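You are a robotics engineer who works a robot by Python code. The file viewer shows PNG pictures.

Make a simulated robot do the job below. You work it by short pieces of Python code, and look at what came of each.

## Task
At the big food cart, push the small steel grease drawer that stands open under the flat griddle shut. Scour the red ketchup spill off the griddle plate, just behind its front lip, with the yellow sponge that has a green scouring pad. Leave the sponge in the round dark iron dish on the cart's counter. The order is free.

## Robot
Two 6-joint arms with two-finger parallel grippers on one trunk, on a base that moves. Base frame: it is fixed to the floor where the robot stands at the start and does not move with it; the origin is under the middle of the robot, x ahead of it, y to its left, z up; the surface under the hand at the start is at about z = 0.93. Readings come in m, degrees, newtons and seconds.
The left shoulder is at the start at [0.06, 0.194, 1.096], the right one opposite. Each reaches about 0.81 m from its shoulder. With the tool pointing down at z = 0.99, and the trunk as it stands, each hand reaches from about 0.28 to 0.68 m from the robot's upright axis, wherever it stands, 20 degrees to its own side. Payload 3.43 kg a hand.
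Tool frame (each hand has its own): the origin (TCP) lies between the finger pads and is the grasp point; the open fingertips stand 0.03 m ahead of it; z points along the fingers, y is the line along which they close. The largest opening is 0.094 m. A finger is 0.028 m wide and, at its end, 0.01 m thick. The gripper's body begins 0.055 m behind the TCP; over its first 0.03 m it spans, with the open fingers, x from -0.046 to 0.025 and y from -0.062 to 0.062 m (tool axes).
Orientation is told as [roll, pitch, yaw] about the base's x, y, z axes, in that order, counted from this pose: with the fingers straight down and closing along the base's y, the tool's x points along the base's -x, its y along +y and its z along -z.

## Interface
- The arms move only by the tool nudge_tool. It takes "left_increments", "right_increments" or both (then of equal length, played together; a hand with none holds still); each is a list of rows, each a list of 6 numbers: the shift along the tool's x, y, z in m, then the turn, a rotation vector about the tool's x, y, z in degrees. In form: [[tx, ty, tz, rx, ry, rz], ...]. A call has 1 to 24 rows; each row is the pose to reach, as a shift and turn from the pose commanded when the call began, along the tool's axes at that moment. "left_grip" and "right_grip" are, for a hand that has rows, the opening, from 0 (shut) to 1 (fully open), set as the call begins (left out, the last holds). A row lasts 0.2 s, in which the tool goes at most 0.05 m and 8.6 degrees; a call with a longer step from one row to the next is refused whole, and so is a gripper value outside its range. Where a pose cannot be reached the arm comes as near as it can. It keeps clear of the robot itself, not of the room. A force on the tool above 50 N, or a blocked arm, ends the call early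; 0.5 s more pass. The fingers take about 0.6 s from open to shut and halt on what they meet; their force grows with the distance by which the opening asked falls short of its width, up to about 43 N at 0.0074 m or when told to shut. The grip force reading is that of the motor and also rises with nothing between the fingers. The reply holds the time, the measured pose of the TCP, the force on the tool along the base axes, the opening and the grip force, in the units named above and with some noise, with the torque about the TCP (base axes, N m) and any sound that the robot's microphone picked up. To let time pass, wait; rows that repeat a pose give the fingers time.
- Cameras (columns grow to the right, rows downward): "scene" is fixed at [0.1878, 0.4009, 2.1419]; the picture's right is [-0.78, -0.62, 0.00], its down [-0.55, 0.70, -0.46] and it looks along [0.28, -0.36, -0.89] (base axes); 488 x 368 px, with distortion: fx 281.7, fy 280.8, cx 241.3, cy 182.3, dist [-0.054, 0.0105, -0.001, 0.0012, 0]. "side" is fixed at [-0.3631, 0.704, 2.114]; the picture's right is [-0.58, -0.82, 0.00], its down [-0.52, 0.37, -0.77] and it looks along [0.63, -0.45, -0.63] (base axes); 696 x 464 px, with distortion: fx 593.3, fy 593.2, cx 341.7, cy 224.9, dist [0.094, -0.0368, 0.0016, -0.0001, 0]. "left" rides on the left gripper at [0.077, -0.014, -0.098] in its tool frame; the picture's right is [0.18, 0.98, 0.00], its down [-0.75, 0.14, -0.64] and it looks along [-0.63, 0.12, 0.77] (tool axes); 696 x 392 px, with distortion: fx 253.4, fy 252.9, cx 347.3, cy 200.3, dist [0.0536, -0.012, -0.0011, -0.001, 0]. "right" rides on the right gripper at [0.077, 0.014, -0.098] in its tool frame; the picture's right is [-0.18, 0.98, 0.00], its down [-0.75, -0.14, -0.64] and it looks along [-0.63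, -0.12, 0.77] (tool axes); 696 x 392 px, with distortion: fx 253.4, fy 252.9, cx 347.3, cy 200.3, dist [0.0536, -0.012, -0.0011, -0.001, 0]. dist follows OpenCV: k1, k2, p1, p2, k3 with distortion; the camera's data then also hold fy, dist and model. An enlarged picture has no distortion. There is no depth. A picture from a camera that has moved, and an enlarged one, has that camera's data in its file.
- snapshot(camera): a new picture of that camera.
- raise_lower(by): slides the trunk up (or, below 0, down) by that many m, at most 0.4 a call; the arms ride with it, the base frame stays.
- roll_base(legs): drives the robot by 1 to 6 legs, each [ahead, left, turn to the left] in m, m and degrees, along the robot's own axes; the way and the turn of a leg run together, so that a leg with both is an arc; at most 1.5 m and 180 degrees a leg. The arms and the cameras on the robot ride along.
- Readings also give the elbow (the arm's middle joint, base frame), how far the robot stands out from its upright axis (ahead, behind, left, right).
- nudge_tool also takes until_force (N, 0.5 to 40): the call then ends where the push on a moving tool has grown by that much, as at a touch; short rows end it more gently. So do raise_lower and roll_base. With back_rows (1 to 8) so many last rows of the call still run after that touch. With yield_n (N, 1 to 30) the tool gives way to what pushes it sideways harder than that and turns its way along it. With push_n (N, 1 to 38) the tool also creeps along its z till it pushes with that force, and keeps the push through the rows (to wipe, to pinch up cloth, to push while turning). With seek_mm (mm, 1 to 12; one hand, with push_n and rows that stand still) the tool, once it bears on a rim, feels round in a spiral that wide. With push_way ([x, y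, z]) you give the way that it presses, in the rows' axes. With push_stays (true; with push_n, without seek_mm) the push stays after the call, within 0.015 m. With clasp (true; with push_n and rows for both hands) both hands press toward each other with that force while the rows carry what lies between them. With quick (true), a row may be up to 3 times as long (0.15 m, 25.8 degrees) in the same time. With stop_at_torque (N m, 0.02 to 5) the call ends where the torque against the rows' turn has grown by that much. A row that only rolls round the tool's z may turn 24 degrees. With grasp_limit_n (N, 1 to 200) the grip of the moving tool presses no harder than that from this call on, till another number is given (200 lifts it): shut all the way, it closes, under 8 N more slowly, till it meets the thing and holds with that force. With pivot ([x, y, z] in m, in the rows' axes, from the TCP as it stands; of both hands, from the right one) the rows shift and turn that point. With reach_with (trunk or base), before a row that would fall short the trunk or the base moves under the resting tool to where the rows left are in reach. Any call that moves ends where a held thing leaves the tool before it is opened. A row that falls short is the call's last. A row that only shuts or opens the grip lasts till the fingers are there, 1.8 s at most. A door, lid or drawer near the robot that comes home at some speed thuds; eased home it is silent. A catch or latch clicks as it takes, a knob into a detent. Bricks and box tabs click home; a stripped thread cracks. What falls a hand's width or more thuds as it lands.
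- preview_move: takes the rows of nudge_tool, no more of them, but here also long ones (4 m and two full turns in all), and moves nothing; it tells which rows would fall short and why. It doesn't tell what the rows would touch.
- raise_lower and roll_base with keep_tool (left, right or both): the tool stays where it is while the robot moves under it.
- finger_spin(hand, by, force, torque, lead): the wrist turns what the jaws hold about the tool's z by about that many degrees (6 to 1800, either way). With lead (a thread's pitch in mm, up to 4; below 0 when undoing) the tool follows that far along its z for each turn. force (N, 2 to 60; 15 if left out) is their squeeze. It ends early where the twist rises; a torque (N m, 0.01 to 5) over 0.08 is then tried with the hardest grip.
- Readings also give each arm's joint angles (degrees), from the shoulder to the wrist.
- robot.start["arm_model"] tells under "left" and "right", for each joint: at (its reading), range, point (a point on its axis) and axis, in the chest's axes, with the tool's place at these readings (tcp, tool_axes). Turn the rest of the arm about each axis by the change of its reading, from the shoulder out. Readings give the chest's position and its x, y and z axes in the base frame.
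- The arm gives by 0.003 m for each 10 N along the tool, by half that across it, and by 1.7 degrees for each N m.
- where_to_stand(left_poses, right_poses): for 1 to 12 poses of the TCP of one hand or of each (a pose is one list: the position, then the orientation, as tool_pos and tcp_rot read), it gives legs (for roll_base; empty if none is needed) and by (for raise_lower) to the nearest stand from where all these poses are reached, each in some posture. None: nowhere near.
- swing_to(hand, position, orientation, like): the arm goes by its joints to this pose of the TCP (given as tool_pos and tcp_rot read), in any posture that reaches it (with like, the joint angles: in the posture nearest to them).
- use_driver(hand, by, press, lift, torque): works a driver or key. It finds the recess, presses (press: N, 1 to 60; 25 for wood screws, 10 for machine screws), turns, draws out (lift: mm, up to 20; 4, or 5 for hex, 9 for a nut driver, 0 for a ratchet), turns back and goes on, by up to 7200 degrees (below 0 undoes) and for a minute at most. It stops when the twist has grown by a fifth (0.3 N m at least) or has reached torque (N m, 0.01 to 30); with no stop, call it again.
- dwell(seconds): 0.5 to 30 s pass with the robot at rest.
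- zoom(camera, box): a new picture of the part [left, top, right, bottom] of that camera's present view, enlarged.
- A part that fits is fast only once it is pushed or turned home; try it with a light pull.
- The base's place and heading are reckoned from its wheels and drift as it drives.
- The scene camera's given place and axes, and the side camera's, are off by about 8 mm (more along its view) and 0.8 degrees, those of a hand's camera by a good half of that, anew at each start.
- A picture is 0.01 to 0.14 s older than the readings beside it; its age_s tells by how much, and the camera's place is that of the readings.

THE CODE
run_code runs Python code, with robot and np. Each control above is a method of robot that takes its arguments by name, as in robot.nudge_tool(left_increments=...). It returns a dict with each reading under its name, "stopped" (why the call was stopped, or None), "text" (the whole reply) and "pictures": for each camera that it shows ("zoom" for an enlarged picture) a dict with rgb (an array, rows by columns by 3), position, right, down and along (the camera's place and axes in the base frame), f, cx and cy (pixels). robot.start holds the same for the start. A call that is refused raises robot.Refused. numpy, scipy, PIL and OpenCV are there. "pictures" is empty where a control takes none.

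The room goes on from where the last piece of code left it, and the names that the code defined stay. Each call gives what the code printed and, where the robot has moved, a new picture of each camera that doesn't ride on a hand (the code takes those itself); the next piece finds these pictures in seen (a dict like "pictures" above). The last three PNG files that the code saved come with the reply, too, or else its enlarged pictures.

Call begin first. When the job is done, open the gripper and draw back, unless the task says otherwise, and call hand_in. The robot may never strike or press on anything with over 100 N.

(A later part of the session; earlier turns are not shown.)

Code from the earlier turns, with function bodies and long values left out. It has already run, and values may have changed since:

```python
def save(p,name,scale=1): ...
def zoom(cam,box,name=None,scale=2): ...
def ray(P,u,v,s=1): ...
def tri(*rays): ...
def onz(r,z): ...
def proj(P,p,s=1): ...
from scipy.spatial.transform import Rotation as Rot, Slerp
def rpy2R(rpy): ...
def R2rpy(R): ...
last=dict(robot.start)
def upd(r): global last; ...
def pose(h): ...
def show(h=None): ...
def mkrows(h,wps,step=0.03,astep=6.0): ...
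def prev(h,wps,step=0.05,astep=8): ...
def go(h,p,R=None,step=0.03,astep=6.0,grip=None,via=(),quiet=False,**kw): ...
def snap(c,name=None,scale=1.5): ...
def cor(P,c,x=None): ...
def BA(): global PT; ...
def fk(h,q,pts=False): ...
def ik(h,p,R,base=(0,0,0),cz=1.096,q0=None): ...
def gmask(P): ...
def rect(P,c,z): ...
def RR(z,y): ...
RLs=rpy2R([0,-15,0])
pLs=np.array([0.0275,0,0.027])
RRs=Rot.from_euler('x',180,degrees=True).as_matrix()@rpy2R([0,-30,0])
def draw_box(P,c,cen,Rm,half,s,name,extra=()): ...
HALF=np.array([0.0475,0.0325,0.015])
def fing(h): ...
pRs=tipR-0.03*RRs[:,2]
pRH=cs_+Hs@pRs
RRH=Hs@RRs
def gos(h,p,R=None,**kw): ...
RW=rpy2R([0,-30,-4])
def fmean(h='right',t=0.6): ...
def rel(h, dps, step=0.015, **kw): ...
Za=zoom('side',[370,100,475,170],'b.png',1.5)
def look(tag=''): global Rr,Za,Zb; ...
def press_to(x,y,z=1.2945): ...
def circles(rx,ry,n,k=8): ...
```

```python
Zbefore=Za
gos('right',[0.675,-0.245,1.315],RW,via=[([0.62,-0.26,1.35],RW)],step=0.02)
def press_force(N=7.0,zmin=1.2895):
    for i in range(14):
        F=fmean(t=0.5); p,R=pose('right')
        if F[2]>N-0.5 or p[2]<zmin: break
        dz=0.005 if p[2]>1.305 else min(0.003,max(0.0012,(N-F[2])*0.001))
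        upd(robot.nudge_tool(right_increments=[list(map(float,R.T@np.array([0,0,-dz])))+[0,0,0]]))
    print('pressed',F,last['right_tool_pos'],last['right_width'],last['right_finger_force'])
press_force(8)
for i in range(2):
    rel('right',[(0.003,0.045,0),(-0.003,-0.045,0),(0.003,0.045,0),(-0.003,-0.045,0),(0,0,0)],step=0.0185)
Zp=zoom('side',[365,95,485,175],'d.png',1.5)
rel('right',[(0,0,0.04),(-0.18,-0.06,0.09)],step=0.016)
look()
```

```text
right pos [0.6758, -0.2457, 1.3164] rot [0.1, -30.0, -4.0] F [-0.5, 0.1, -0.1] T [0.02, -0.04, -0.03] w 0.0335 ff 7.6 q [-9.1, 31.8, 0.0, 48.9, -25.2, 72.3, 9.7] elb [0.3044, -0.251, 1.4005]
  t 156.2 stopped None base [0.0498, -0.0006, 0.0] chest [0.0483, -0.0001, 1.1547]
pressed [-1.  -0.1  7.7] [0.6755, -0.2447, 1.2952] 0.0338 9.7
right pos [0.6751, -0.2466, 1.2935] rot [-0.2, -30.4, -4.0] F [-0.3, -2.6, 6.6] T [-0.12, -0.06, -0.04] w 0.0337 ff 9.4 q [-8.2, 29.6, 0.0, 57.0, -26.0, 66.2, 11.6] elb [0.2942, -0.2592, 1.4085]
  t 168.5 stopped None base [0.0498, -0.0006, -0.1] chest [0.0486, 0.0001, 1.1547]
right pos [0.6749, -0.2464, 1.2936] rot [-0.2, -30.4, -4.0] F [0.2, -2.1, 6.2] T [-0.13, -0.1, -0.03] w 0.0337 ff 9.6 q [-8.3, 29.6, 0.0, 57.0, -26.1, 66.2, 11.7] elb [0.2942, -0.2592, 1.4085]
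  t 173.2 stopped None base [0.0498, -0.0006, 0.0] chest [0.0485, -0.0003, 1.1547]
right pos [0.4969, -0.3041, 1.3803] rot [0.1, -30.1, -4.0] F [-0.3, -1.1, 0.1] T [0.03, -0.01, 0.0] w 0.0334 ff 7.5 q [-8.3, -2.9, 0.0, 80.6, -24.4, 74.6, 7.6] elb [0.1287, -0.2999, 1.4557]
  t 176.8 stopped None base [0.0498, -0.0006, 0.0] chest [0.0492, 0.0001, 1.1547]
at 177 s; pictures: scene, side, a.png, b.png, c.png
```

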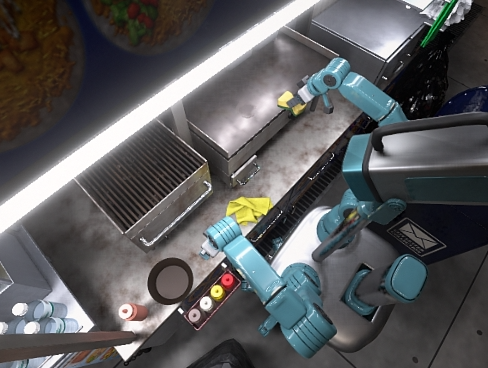

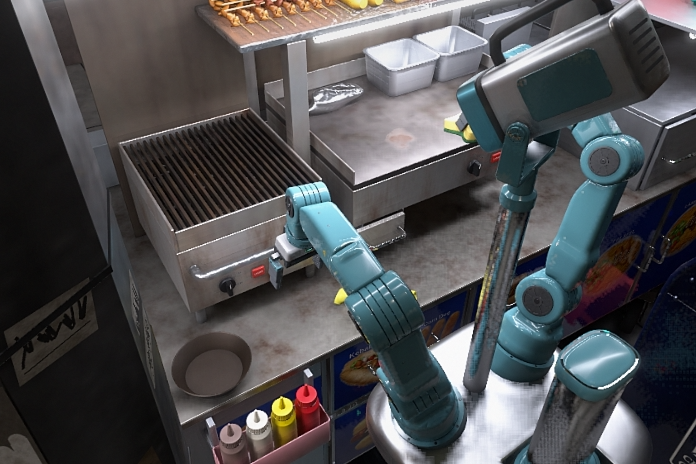

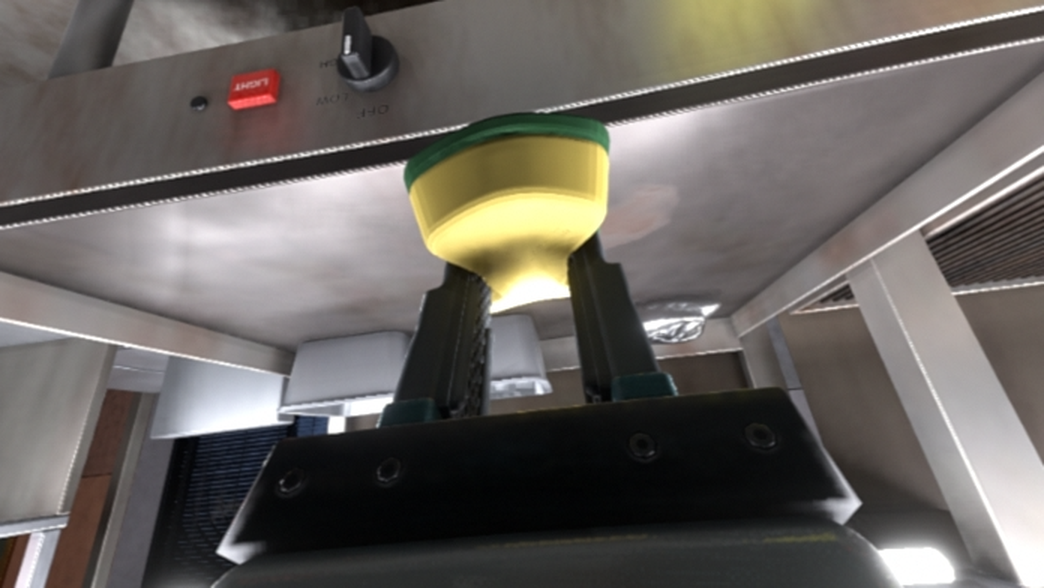

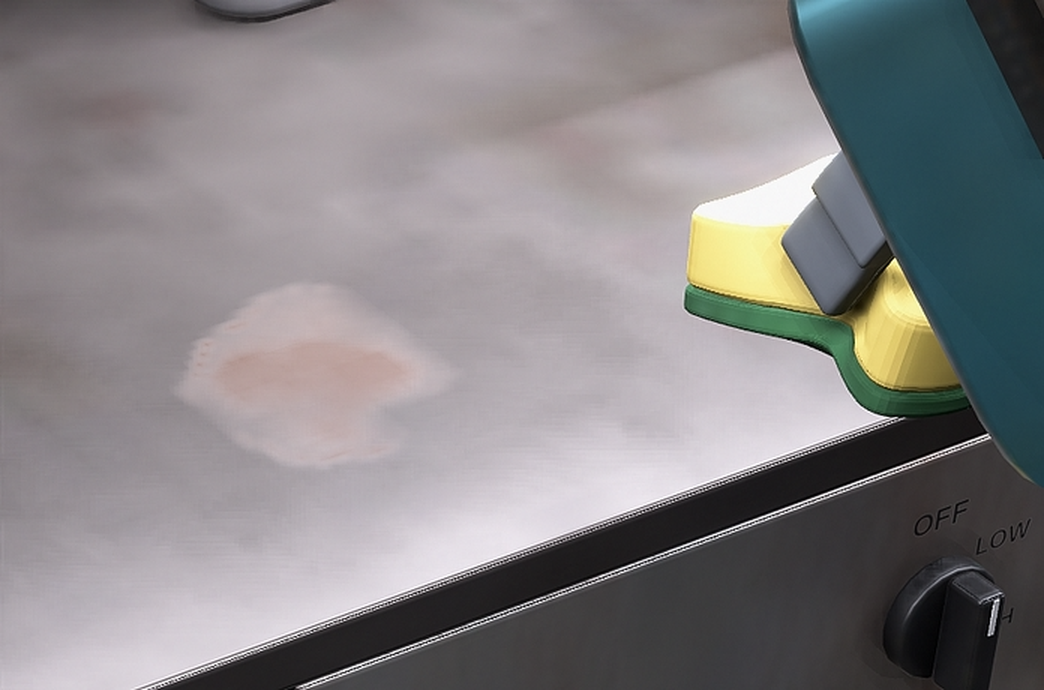

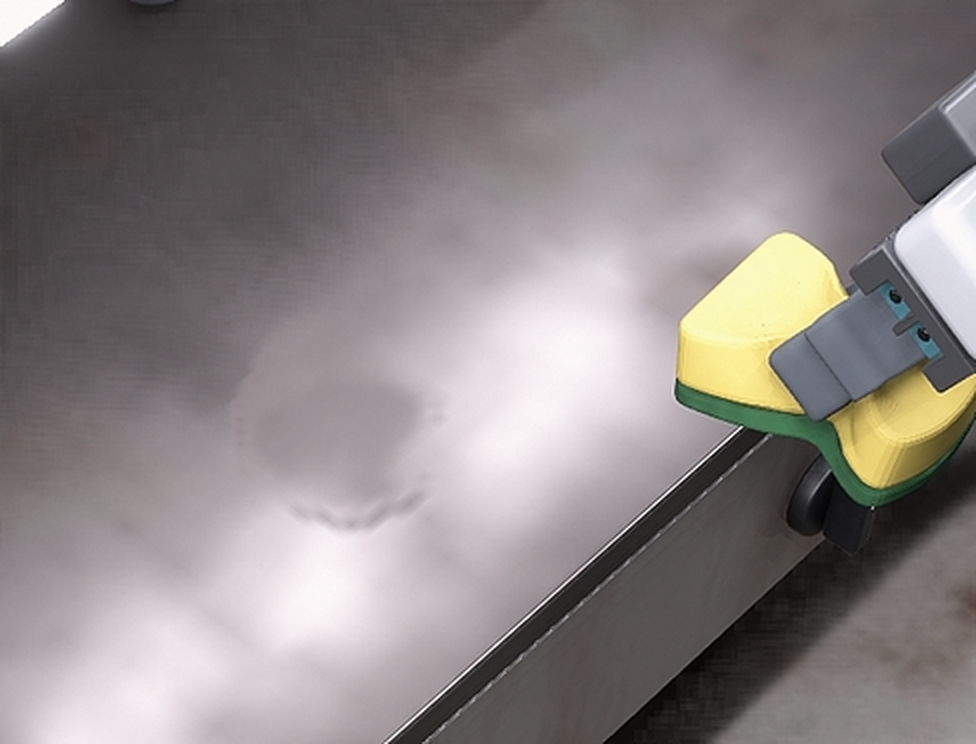

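```python
def stat(Z):
    a=Z['rgb'].astype(float)
    core=a[235:260,170:260].mean((0,1)); halo=a[200:220,180:230].mean((0,1)); bg=a[150:175,170:260].mean((0,1))
    return (core/bg).round(3),(halo/bg).round(3)
print(stat(Zbefore),stat(Za))
r=upd(robot.nudge_tool(right_increments=[[0]*6]*2,right_grip=0.026/0.094)); r=upd(robot.dwell(seconds=1)); show('right')
gos('right',[0.675,-0.245,1.315],RW,via=[([0.62,-0.26,1.35],RW)],step=0.02)
press_force(13,zmin=1.2905)
Zp=zoom('side',[365,95,470,165],'b.png',1.5); Rr=snap('right','a.png')
```

```text
(array([1.109, 1.009, 0.964]), array([1.13 , 1.096, 1.08 ])) (array([1.115, 1.016, 0.972]), array([1.133, 1.098, 1.082]))
right pos [0.4965, -0.304, 1.3801] rot [0.0, -30.1, -4.0] F [-0.2, -0.9, -0.4] T [-0.02, 0.04, -0.02] w 0.0277 ff 9.0 q [-8.3, -2.9, 0.0, 80.7, -24.4, 74.6, 7.6] elb [0.1287, -0.2999, 1.4557]
  t 178.7 stopped None base [0.0498, -0.0006, 0.0] chest [0.049, 0.0001, 1.1547]
right pos [0.6751, -0.2457, 1.3149] rot [0.1, -30.1, -4.0] F [0.3, -0.2, -0.5] T [-0.02, 0.01, 0.0] w 0.0277 ff 8.8 q [-9.1, 31.5, 0.0, 49.5, -25.2, 72.0, 9.8] elb [0.303, -0.2541, 1.4056]
  t 181.5 stopped None base [0.0498, -0.0006, 0.0] chest [0.0487, 0.0, 1.1547]
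pressed [-1.2 -1.1 13.8] [0.6721, -0.2442, 1.291] 0.0286 12.6
at 192 s; pictures: scene, side, b.png, a.png
```

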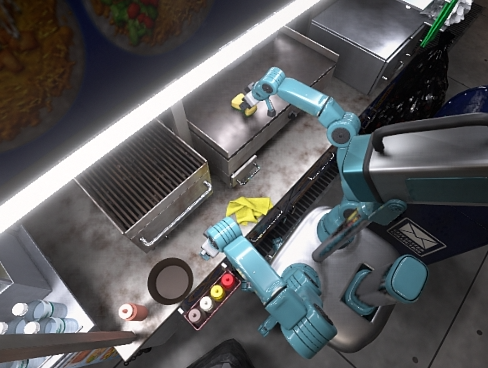

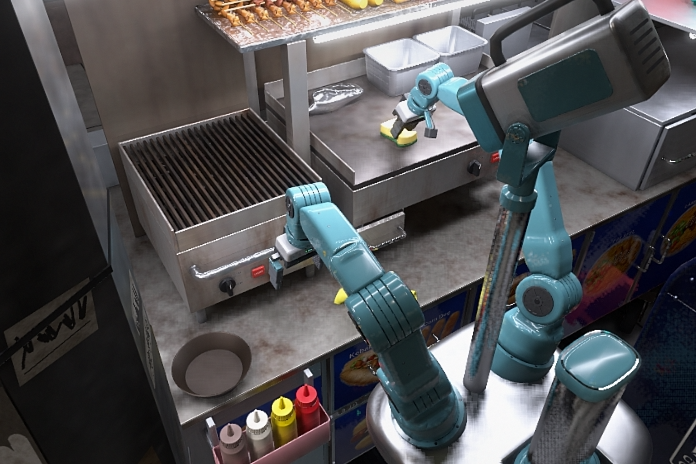

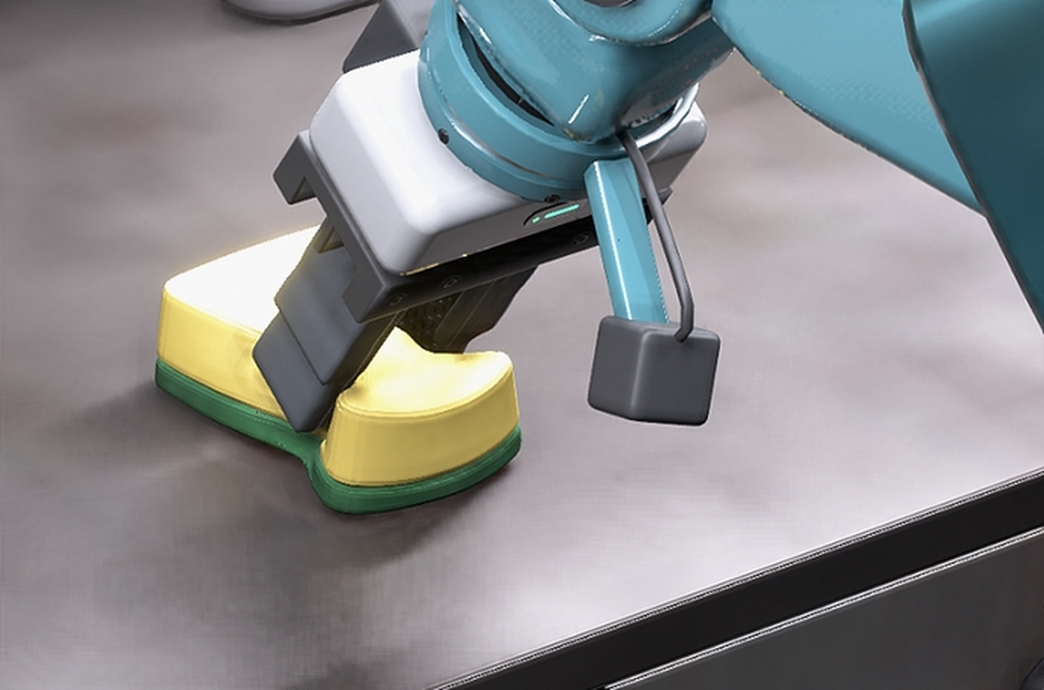

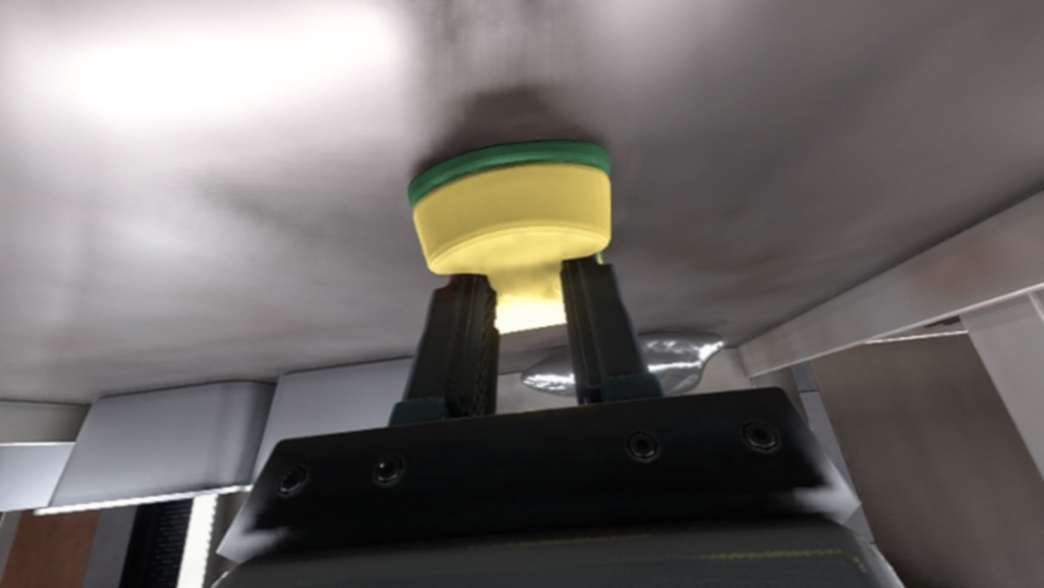

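```python
for i in range(2):
    rel('right',[(0.003,0.045,0),(-0.003,-0.045,0),(0.003,0.045,0),(-0.003,-0.045,0),(0,0,0)],step=0.0185)
rel('right',[(0.004,0.07,0.001),(-0.02,0.07,0.002),(-0.035,-0.17,0.002)],step=0.02)
rel('right',[(-0.025,0,0),(-0.008,0.24,0)],step=0.018)
rel('right',[(0,0,0.04),(-0.16,0.02,0.08)],step=0.016)
look(); print(stat(Za))
```

```text
right pos [0.6736, -0.2471, 1.2908] rot [-0.4, -30.6, -3.9] F [0.0, -5.0, 12.5] T [-0.18, -0.16, -0.08] w 0.0287 ff 13.5 q [-8.1, 28.7, 0.0, 59.2, -26.6, 64.7, 12.3] elb [0.2917, -0.2599, 1.4121]
  t 196.9 stopped None base [0.0498, -0.0006, 0.0] chest [0.0488, -0.0002, 1.1548]
right pos [0.674, -0.2469, 1.2906] rot [-0.5, -30.8, -3.9] F [0.0, -4.4, 13.4] T [-0.23, -0.15, -0.07] w 0.0287 ff 13.5 q [-8.1, 28.8, 0.0, 59.1, -26.6, 64.7, 12.3] elb [0.2967, -0.2592, 1.4098]
  t 201.5 stopped None base [0.0498, -0.0006, 0.0] chest [0.0488, -0.0001, 1.1557]
right pos [0.6384, -0.4105, 1.2923] rot [0.6, -30.7, -4.1] F [-0.2, 4.9, 11.4] T [0.27, -0.11, 0.08] w 0.0284 ff 12.2 q [12.5, 25.3, 0.0, 52.4, -12.5, 67.4, -12.9] elb [0.2719, -0.32, 1.4005]
  t 205.8 stopped None base [0.0498, -0.0006, 0.0] chest [0.0489, 0.0027, 1.1543]
right pos [0.6314, -0.1767, 1.291] rot [-0.4, -30.7, -4.0] F [-0.6, -5.3, 12.5] T [-0.28, -0.15, -0.07] w 0.029 ff 13.6 q [-17.3, 22.5, 0.0, 74.0, -32.5, 61.8, 26.0] elb [0.257, -0.2476, 1.4326]
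  t 209.3 stopped None base [0.0498, -0.0006, 0.0] chest [0.0475, -0.0005, 1.1551]
right pos [0.4733, -0.1568, 1.3665] rot [0.0, -30.1, -4.0] F [0.4, -0.9, -1.2] T [0.02, 0.0, 0.03] w 0.0279 ff 9.5 q [-33.9, -0.5, 0.0, 91.4, -34.6, 76.0, 37.2] elb [0.1381, -0.285, 1.4607]
  t 213.1 stopped None base [0.0498, -0.0006, 0.0] chest [0.0495, -0.0007, 1.1543]
(array([1.097, 0.994, 0.944]), array([1.129, 1.095, 1.077]))
at 213 s; pictures: scene, side, a.png, b.png, c.png
```

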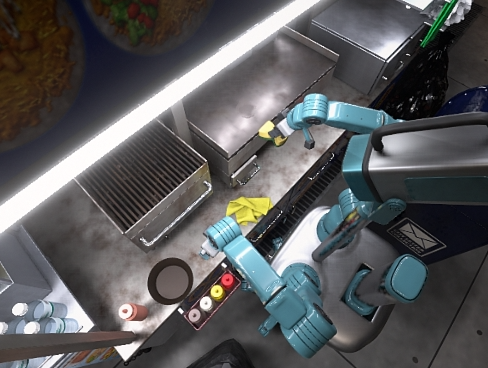

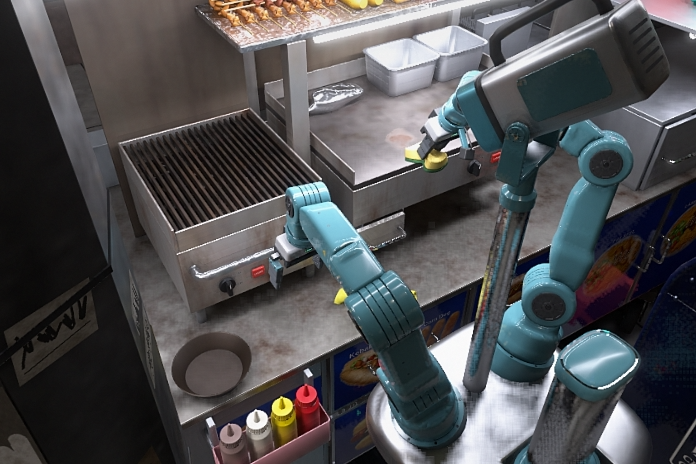

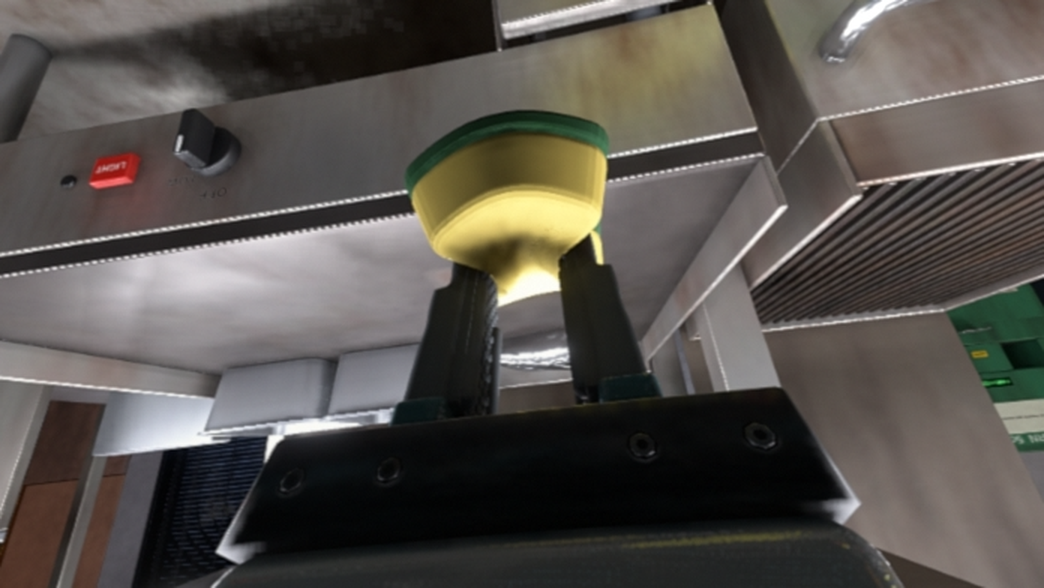

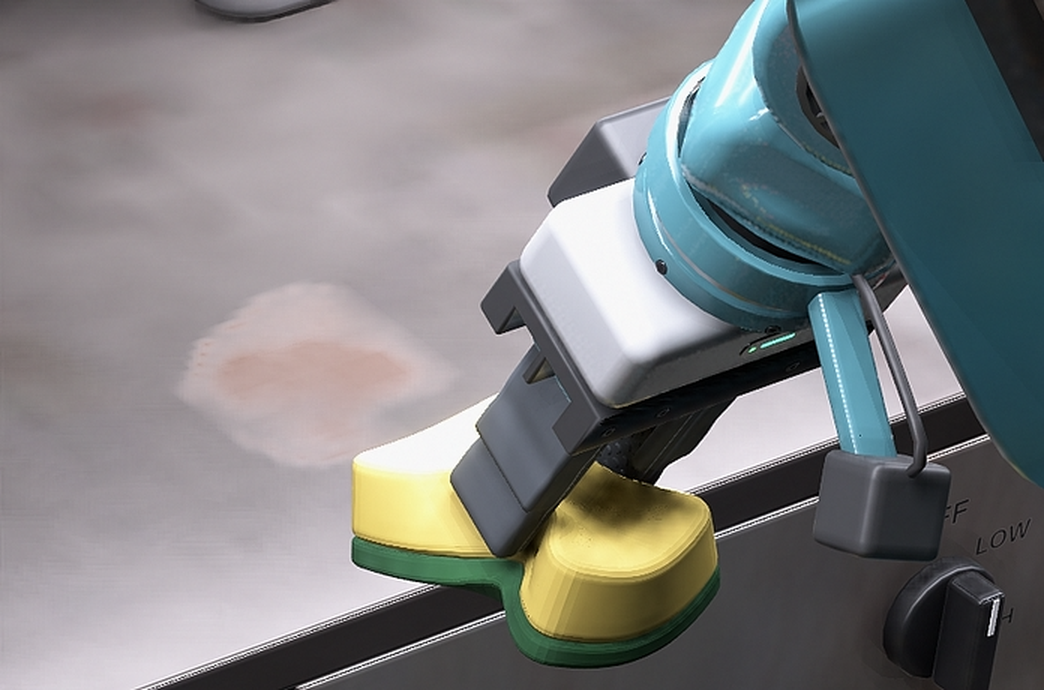

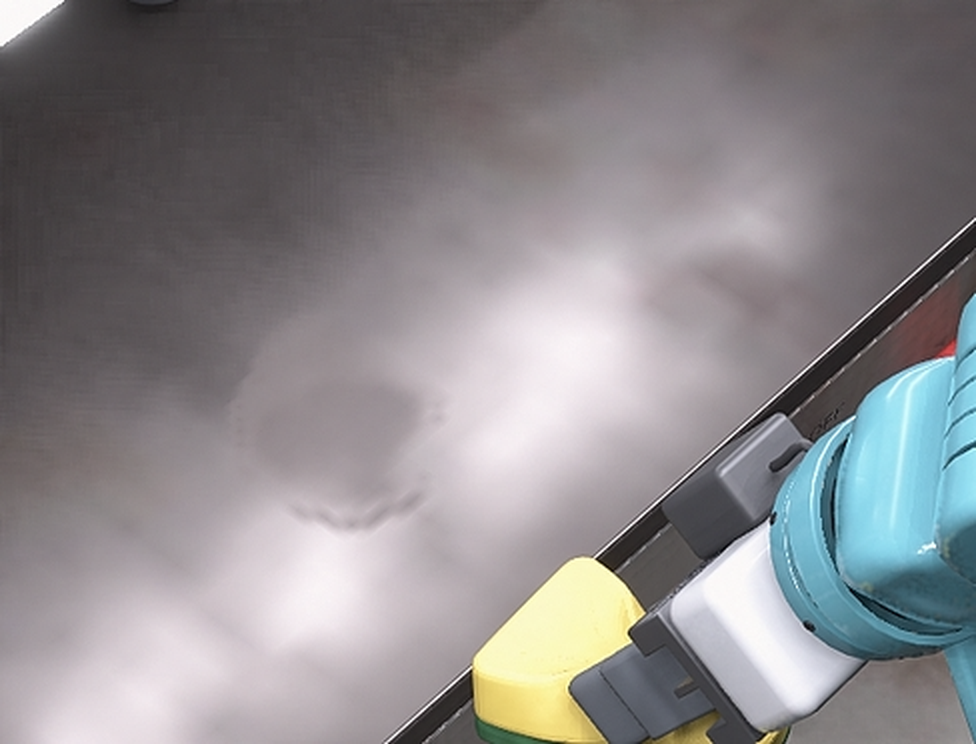

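```python
r=upd(robot.roll_base(legs=[[-0.05,0,0]])); show()
assert not r['stopped']
r=upd(robot.raise_lower(by=-0.06)); show()
r=upd(robot.nudge_tool(right_increments=[[0]*6]*2,right_grip=0.033/0.094)); r=upd(robot.dwell(seconds=1))
gos('right',pRH,RRH,step=0.012,astep=4.5)
Za=zoom('side',[340,85,490,185],'a.png',1.5); Zb=zoom('scene',[205,60,315,143],'b.png')
Zs11=zoom('scene',[225,160,289,208]); Zd11=zoom('side',[350,195,455,265])
p,R=pose('right'); Hs=R@RRs.T; cs_=p-Hs@pRs
draw_box(Zs11,'scene',cs_,Hs,HALF,2,'c.png',fing('right'))
```

```text
left pos [0.36, 0.2611, 1.2599] rot [-0.1, -14.8, -0.3] F [-0.1, 0.2, 0.0] T [-0.03, 0.02, 0.01] w 0.0939 ff 0.1 q [-9.6, -12.0, 0.0, 111.4, -23.0, 69.8, 12.7] elb [0.0277, 0.3107, 1.4536]
right pos [0.4227, -0.1552, 1.3663] rot [0.0, -29.9, -3.8] F [-0.1, -0.1, 0.1] T [0.01, 0.0, -0.01] w 0.0279 ff 8.9 q [-34.0, -0.7, 0.0, 91.4, -34.6, 76.1, 37.2] elb [0.0851, -0.2857, 1.4597]
  t 215.1 stopped None base [-0.0038, 0.0025, -0.1] chest [0.0016, 0.0001, 1.1553]
left pos [0.3583, 0.2593, 1.201] rot [-0.1, -14.9, -0.3] F [-0.7, 0.1, -0.7] T [0.0, -0.04, 0.0] w 0.0939 ff 0.1 q [-9.7, -12.0, 0.0, 111.4, -23.0, 69.9, 12.7] elb [0.0282, 0.3093, 1.3923]
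right pos [0.4205, -0.1567, 1.3072] rot [0.0, -29.9, -3.9] F [1.1, 0.2, 0.7] T [-0.01, -0.02, -0.01] w 0.0279 ff 9.1 q [-34.0, -0.6, 0.0, 91.3, -34.6, 76.2, 37.1] elb [0.0807, -0.2875, 1.4002]
  t 216.5 stopped None base [-0.0036, 0.0025, -0.1] chest [-0.002, -0.0012, 1.0949]
right pos [0.4424, -0.0318, 1.1934] rot [90.4, -0.2, -19.8] F [-0.4, 0.9, -0.6] T [0.03, -0.03, -0.02] w 0.0344 ff 7.0 q [-0.8, 14.0, 0.0, 127.7, 95.2, 62.3, -56.7] elb [0.172, -0.2977, 1.3784]
  t 223.0 stopped None base [-0.0036, 0.0025, -0.1] chest [0.0001, -0.0001, 1.0957]
at 223 s; pictures: scene, side, a.png, b.png, c.png
```

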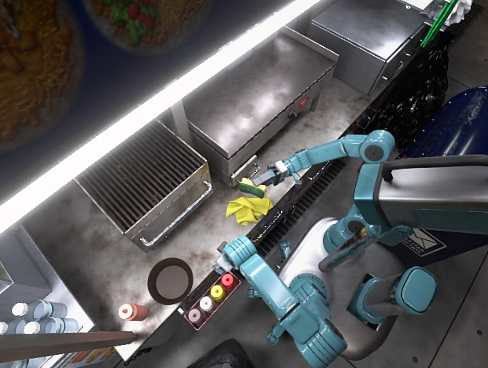

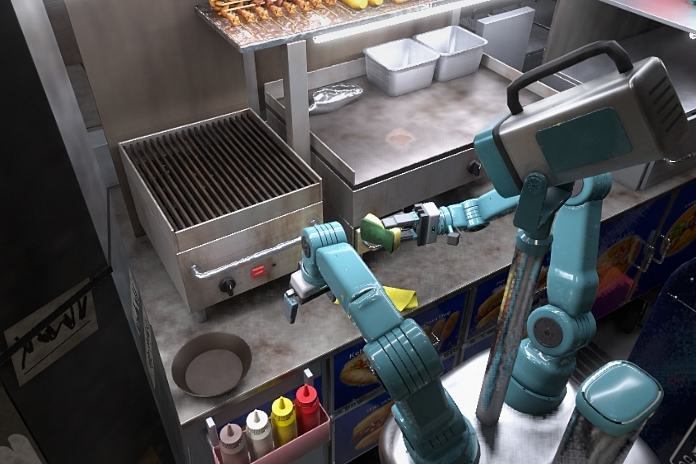

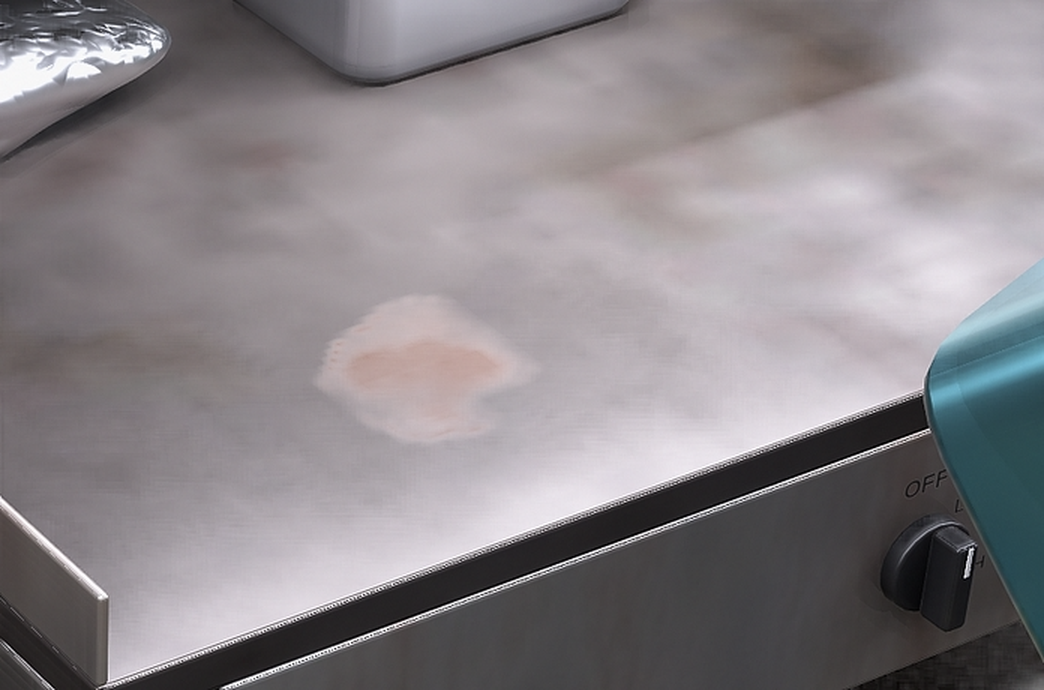

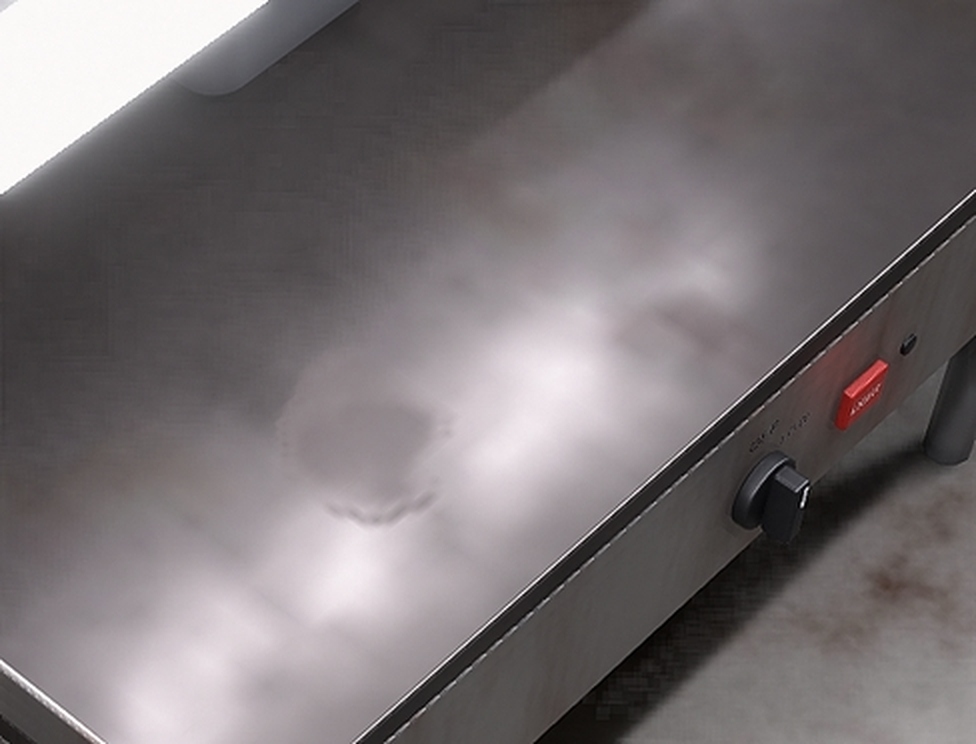

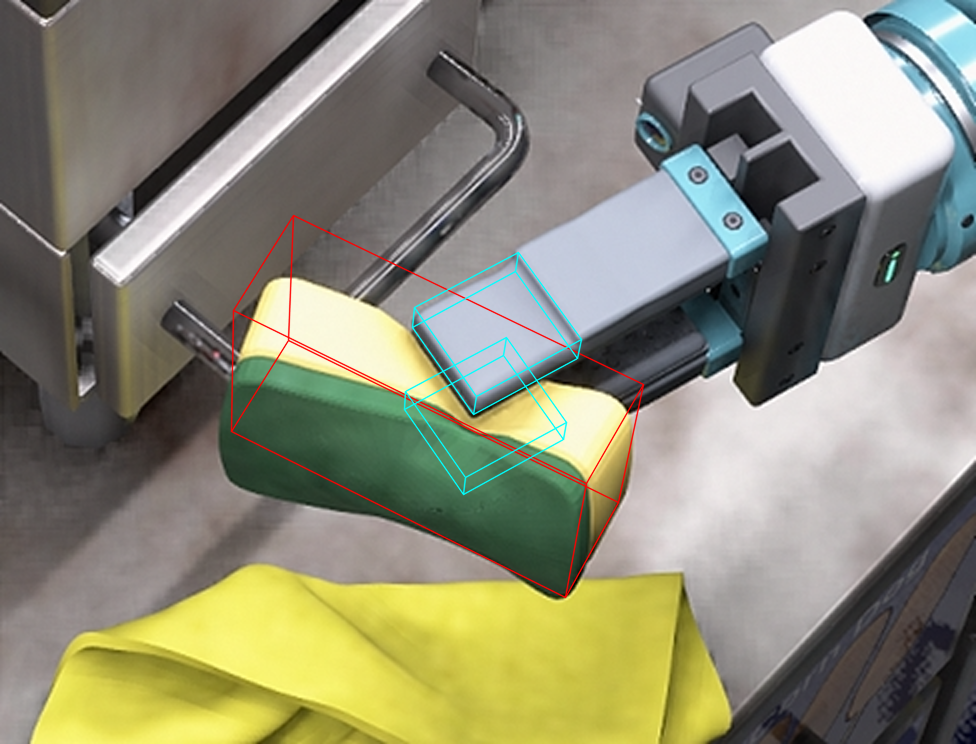

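```python
Hs2=Hs@Rot.from_euler('y',-6,degrees=True).as_matrix()
print('x axis',Hs2[:,0].round(3),Hs[:,0].round(3))
cs2=cs_+Hs[:,2]*0.006
pLg=cs2+Hs2@pLs; RLg=Hs2@RLs
gos('left',pLg+0.06*Hs2[:,2],RLg,step=0.015,astep=5)
r=upd(robot.dwell(seconds=0.5)); show()
L6=snap('left'); Zs11=zoom('scene',[225,160,289,208]); Zd11=zoom('side',[340,195,445,265])
ex=fing('left')+fing('right')
draw_box(L6,'left',cs2,Hs2,HALF,1.5,'a.png',ex);draw_box(Zs11,'scene',cs2,Hs2,HALF,2,'b.png',ex);draw_box(Zd11,'side',cs2,Hs2,HALF,1.5,'c.png',ex)
```

```text
x axis [0.96  0.279 0.007] [0.984 0.177 0.007]
left pos [0.453, 0.0951, 1.1931] rot [-89.9, -0.6, 31.3] F [0.1, 0.0, 0.1] T [0.01, 0.04, -0.01] w 0.0939 ff 0.0 q [7.4, 8.6, 0.0, 130.8, 97.8, 60.7, -58.9] elb [0.1395, 0.3104, 1.3865]
  t 227.2 stopped None base [-0.0036, 0.0025, -0.1] chest [0.0002, -0.0001, 1.0957]
left pos [0.453, 0.0953, 1.1932] rot [-89.9, -0.7, 31.3] F [0.3, 0.4, 0.0] T [-0.04, -0.01, 0.01] w 0.0939 ff 0.1 q [7.5, 8.6, 0.0, 130.8, 97.7, 60.7, -58.9] elb [0.1395, 0.3099, 1.3873]
right pos [0.4424, -0.0317, 1.1936] rot [90.4, -0.2, -19.8] F [-0.3, -1.0, 0.6] T [-0.01, 0.0, -0.02] w 0.0344 ff 6.5 q [-0.8, 14.0, 0.0, 127.7, 95.2, 62.2, -56.6] elb [0.172, -0.2977, 1.3784]
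  t 227.7 stopped None base [-0.0036, 0.0025, -0.1] chest [0.0002, -0.0, 1.0957]
at 228 s; pictures: scene, side, a.png, b.png, c.png
```

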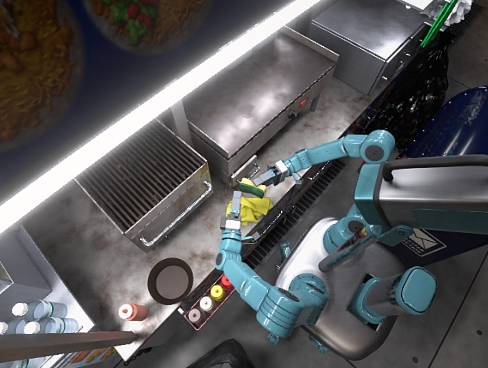

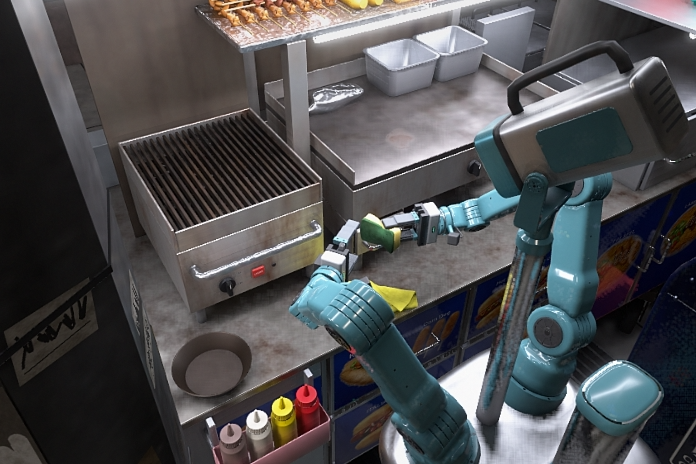

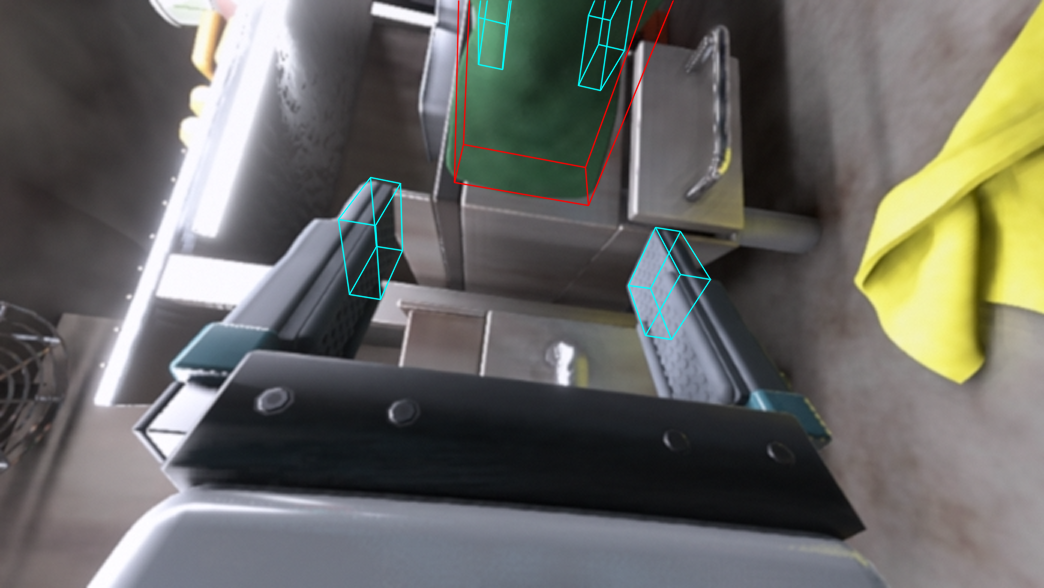

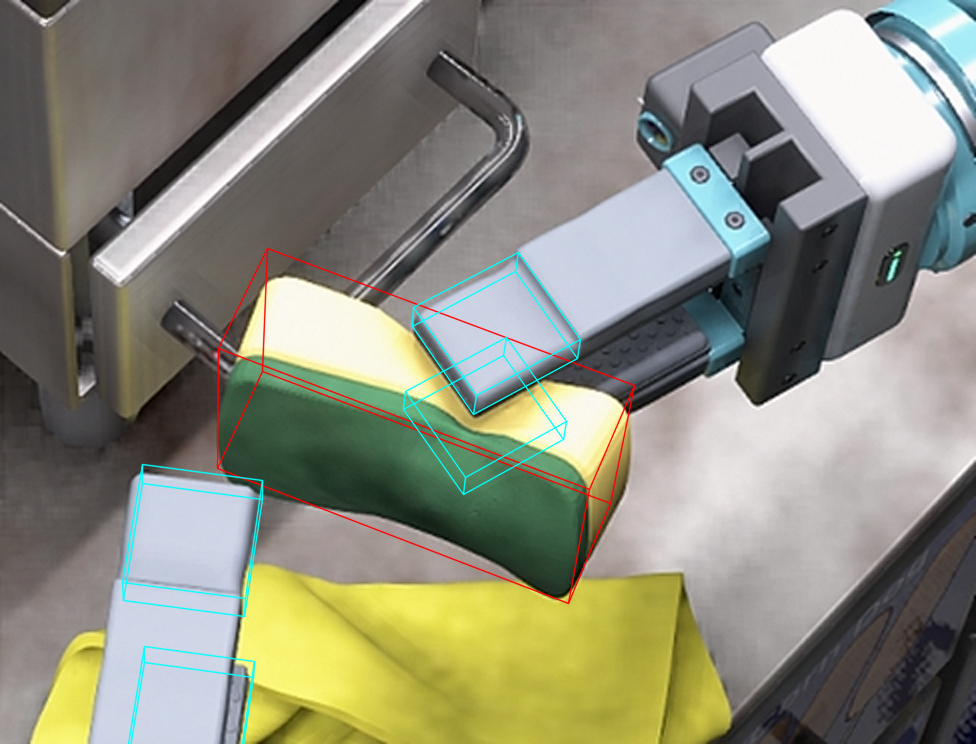

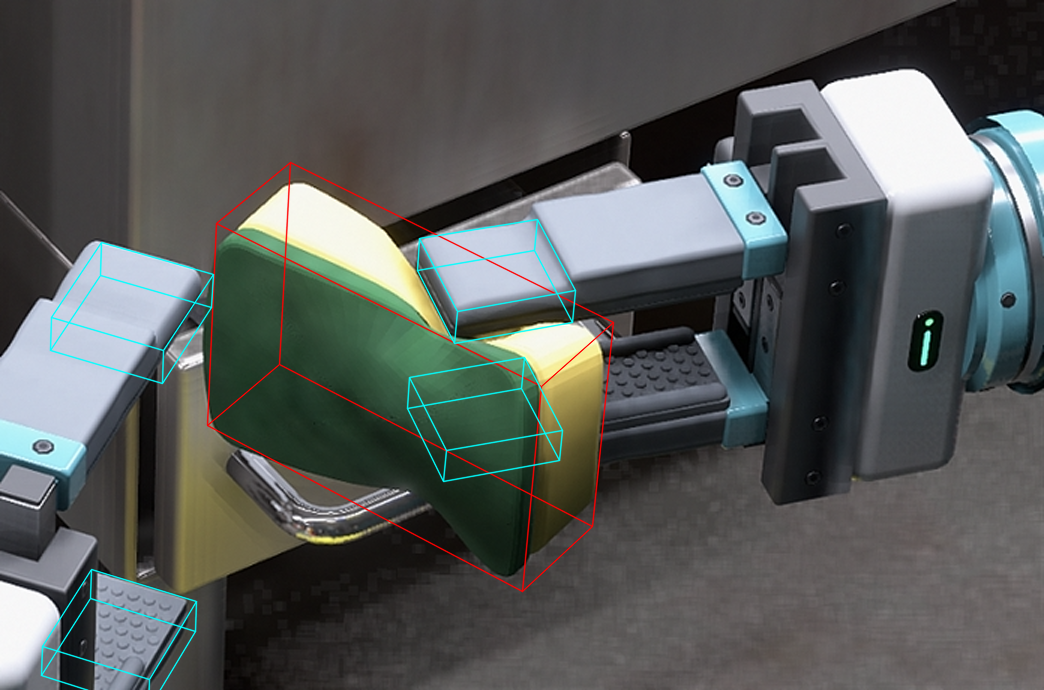

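```python
gos('left',pLg-0.002*Hs2[:,0],RLg,step=0.005,until_force=4)
Zs11=zoom('scene',[225,160,289,208],'a.png')
for w in(0.066,0.052,0.040):
    r=upd(robot.nudge_tool(left_increments=[[0]*6]*2,left_grip=w/0.094))
r=upd(robot.dwell(seconds=1)); show()
Zs11=zoom('scene',[225,160,289,208],'b.png'); Zd11=zoom('side',[340,195,445,265],'c.png',1.5)
```

```text
left pos [0.4708, 0.0382, 1.1955] rot [-89.9, -0.2, 31.2] F [0.8, -0.1, -0.6] T [-0.01, -0.04, 0.03] w 0.0939 ff 0.0 q [-3.1, 13.1, 0.0, 129.4, 108.8, 54.9, -63.7] elb [0.1655, 0.2932, 1.3813]
  t 230.5 stopped None base [-0.0036, 0.0025, -0.1] chest [0.0006, 0.0001, 1.0957]
left pos [0.4705, 0.0375, 1.1946] rot [-89.7, -0.2, 31.3] F [1.3, 1.2, 0.7] T [0.02, -0.01, -0.01] w 0.0412 ff 4.7 q [-3.1, 13.1, 0.0, 129.2, 108.8, 54.7, -63.7] elb [0.1655, 0.2932, 1.3813]
right pos [0.4422, -0.032, 1.1937] rot [90.4, -0.2, -19.8] F [-1.0, -0.4, -0.4] T [0.01, -0.02, 0.01] w 0.0343 ff 6.3 q [-0.8, 14.0, 0.0, 127.7, 95.1, 62.3, -56.7] elb [0.172, -0.2977, 1.3784]
  t 237.8 stopped None base [-0.0036, 0.0025, -0.1] chest [0.0004, 0.0001, 1.0957]
at 238 s; pictures: scene, side, a.png, b.png, c.png
```

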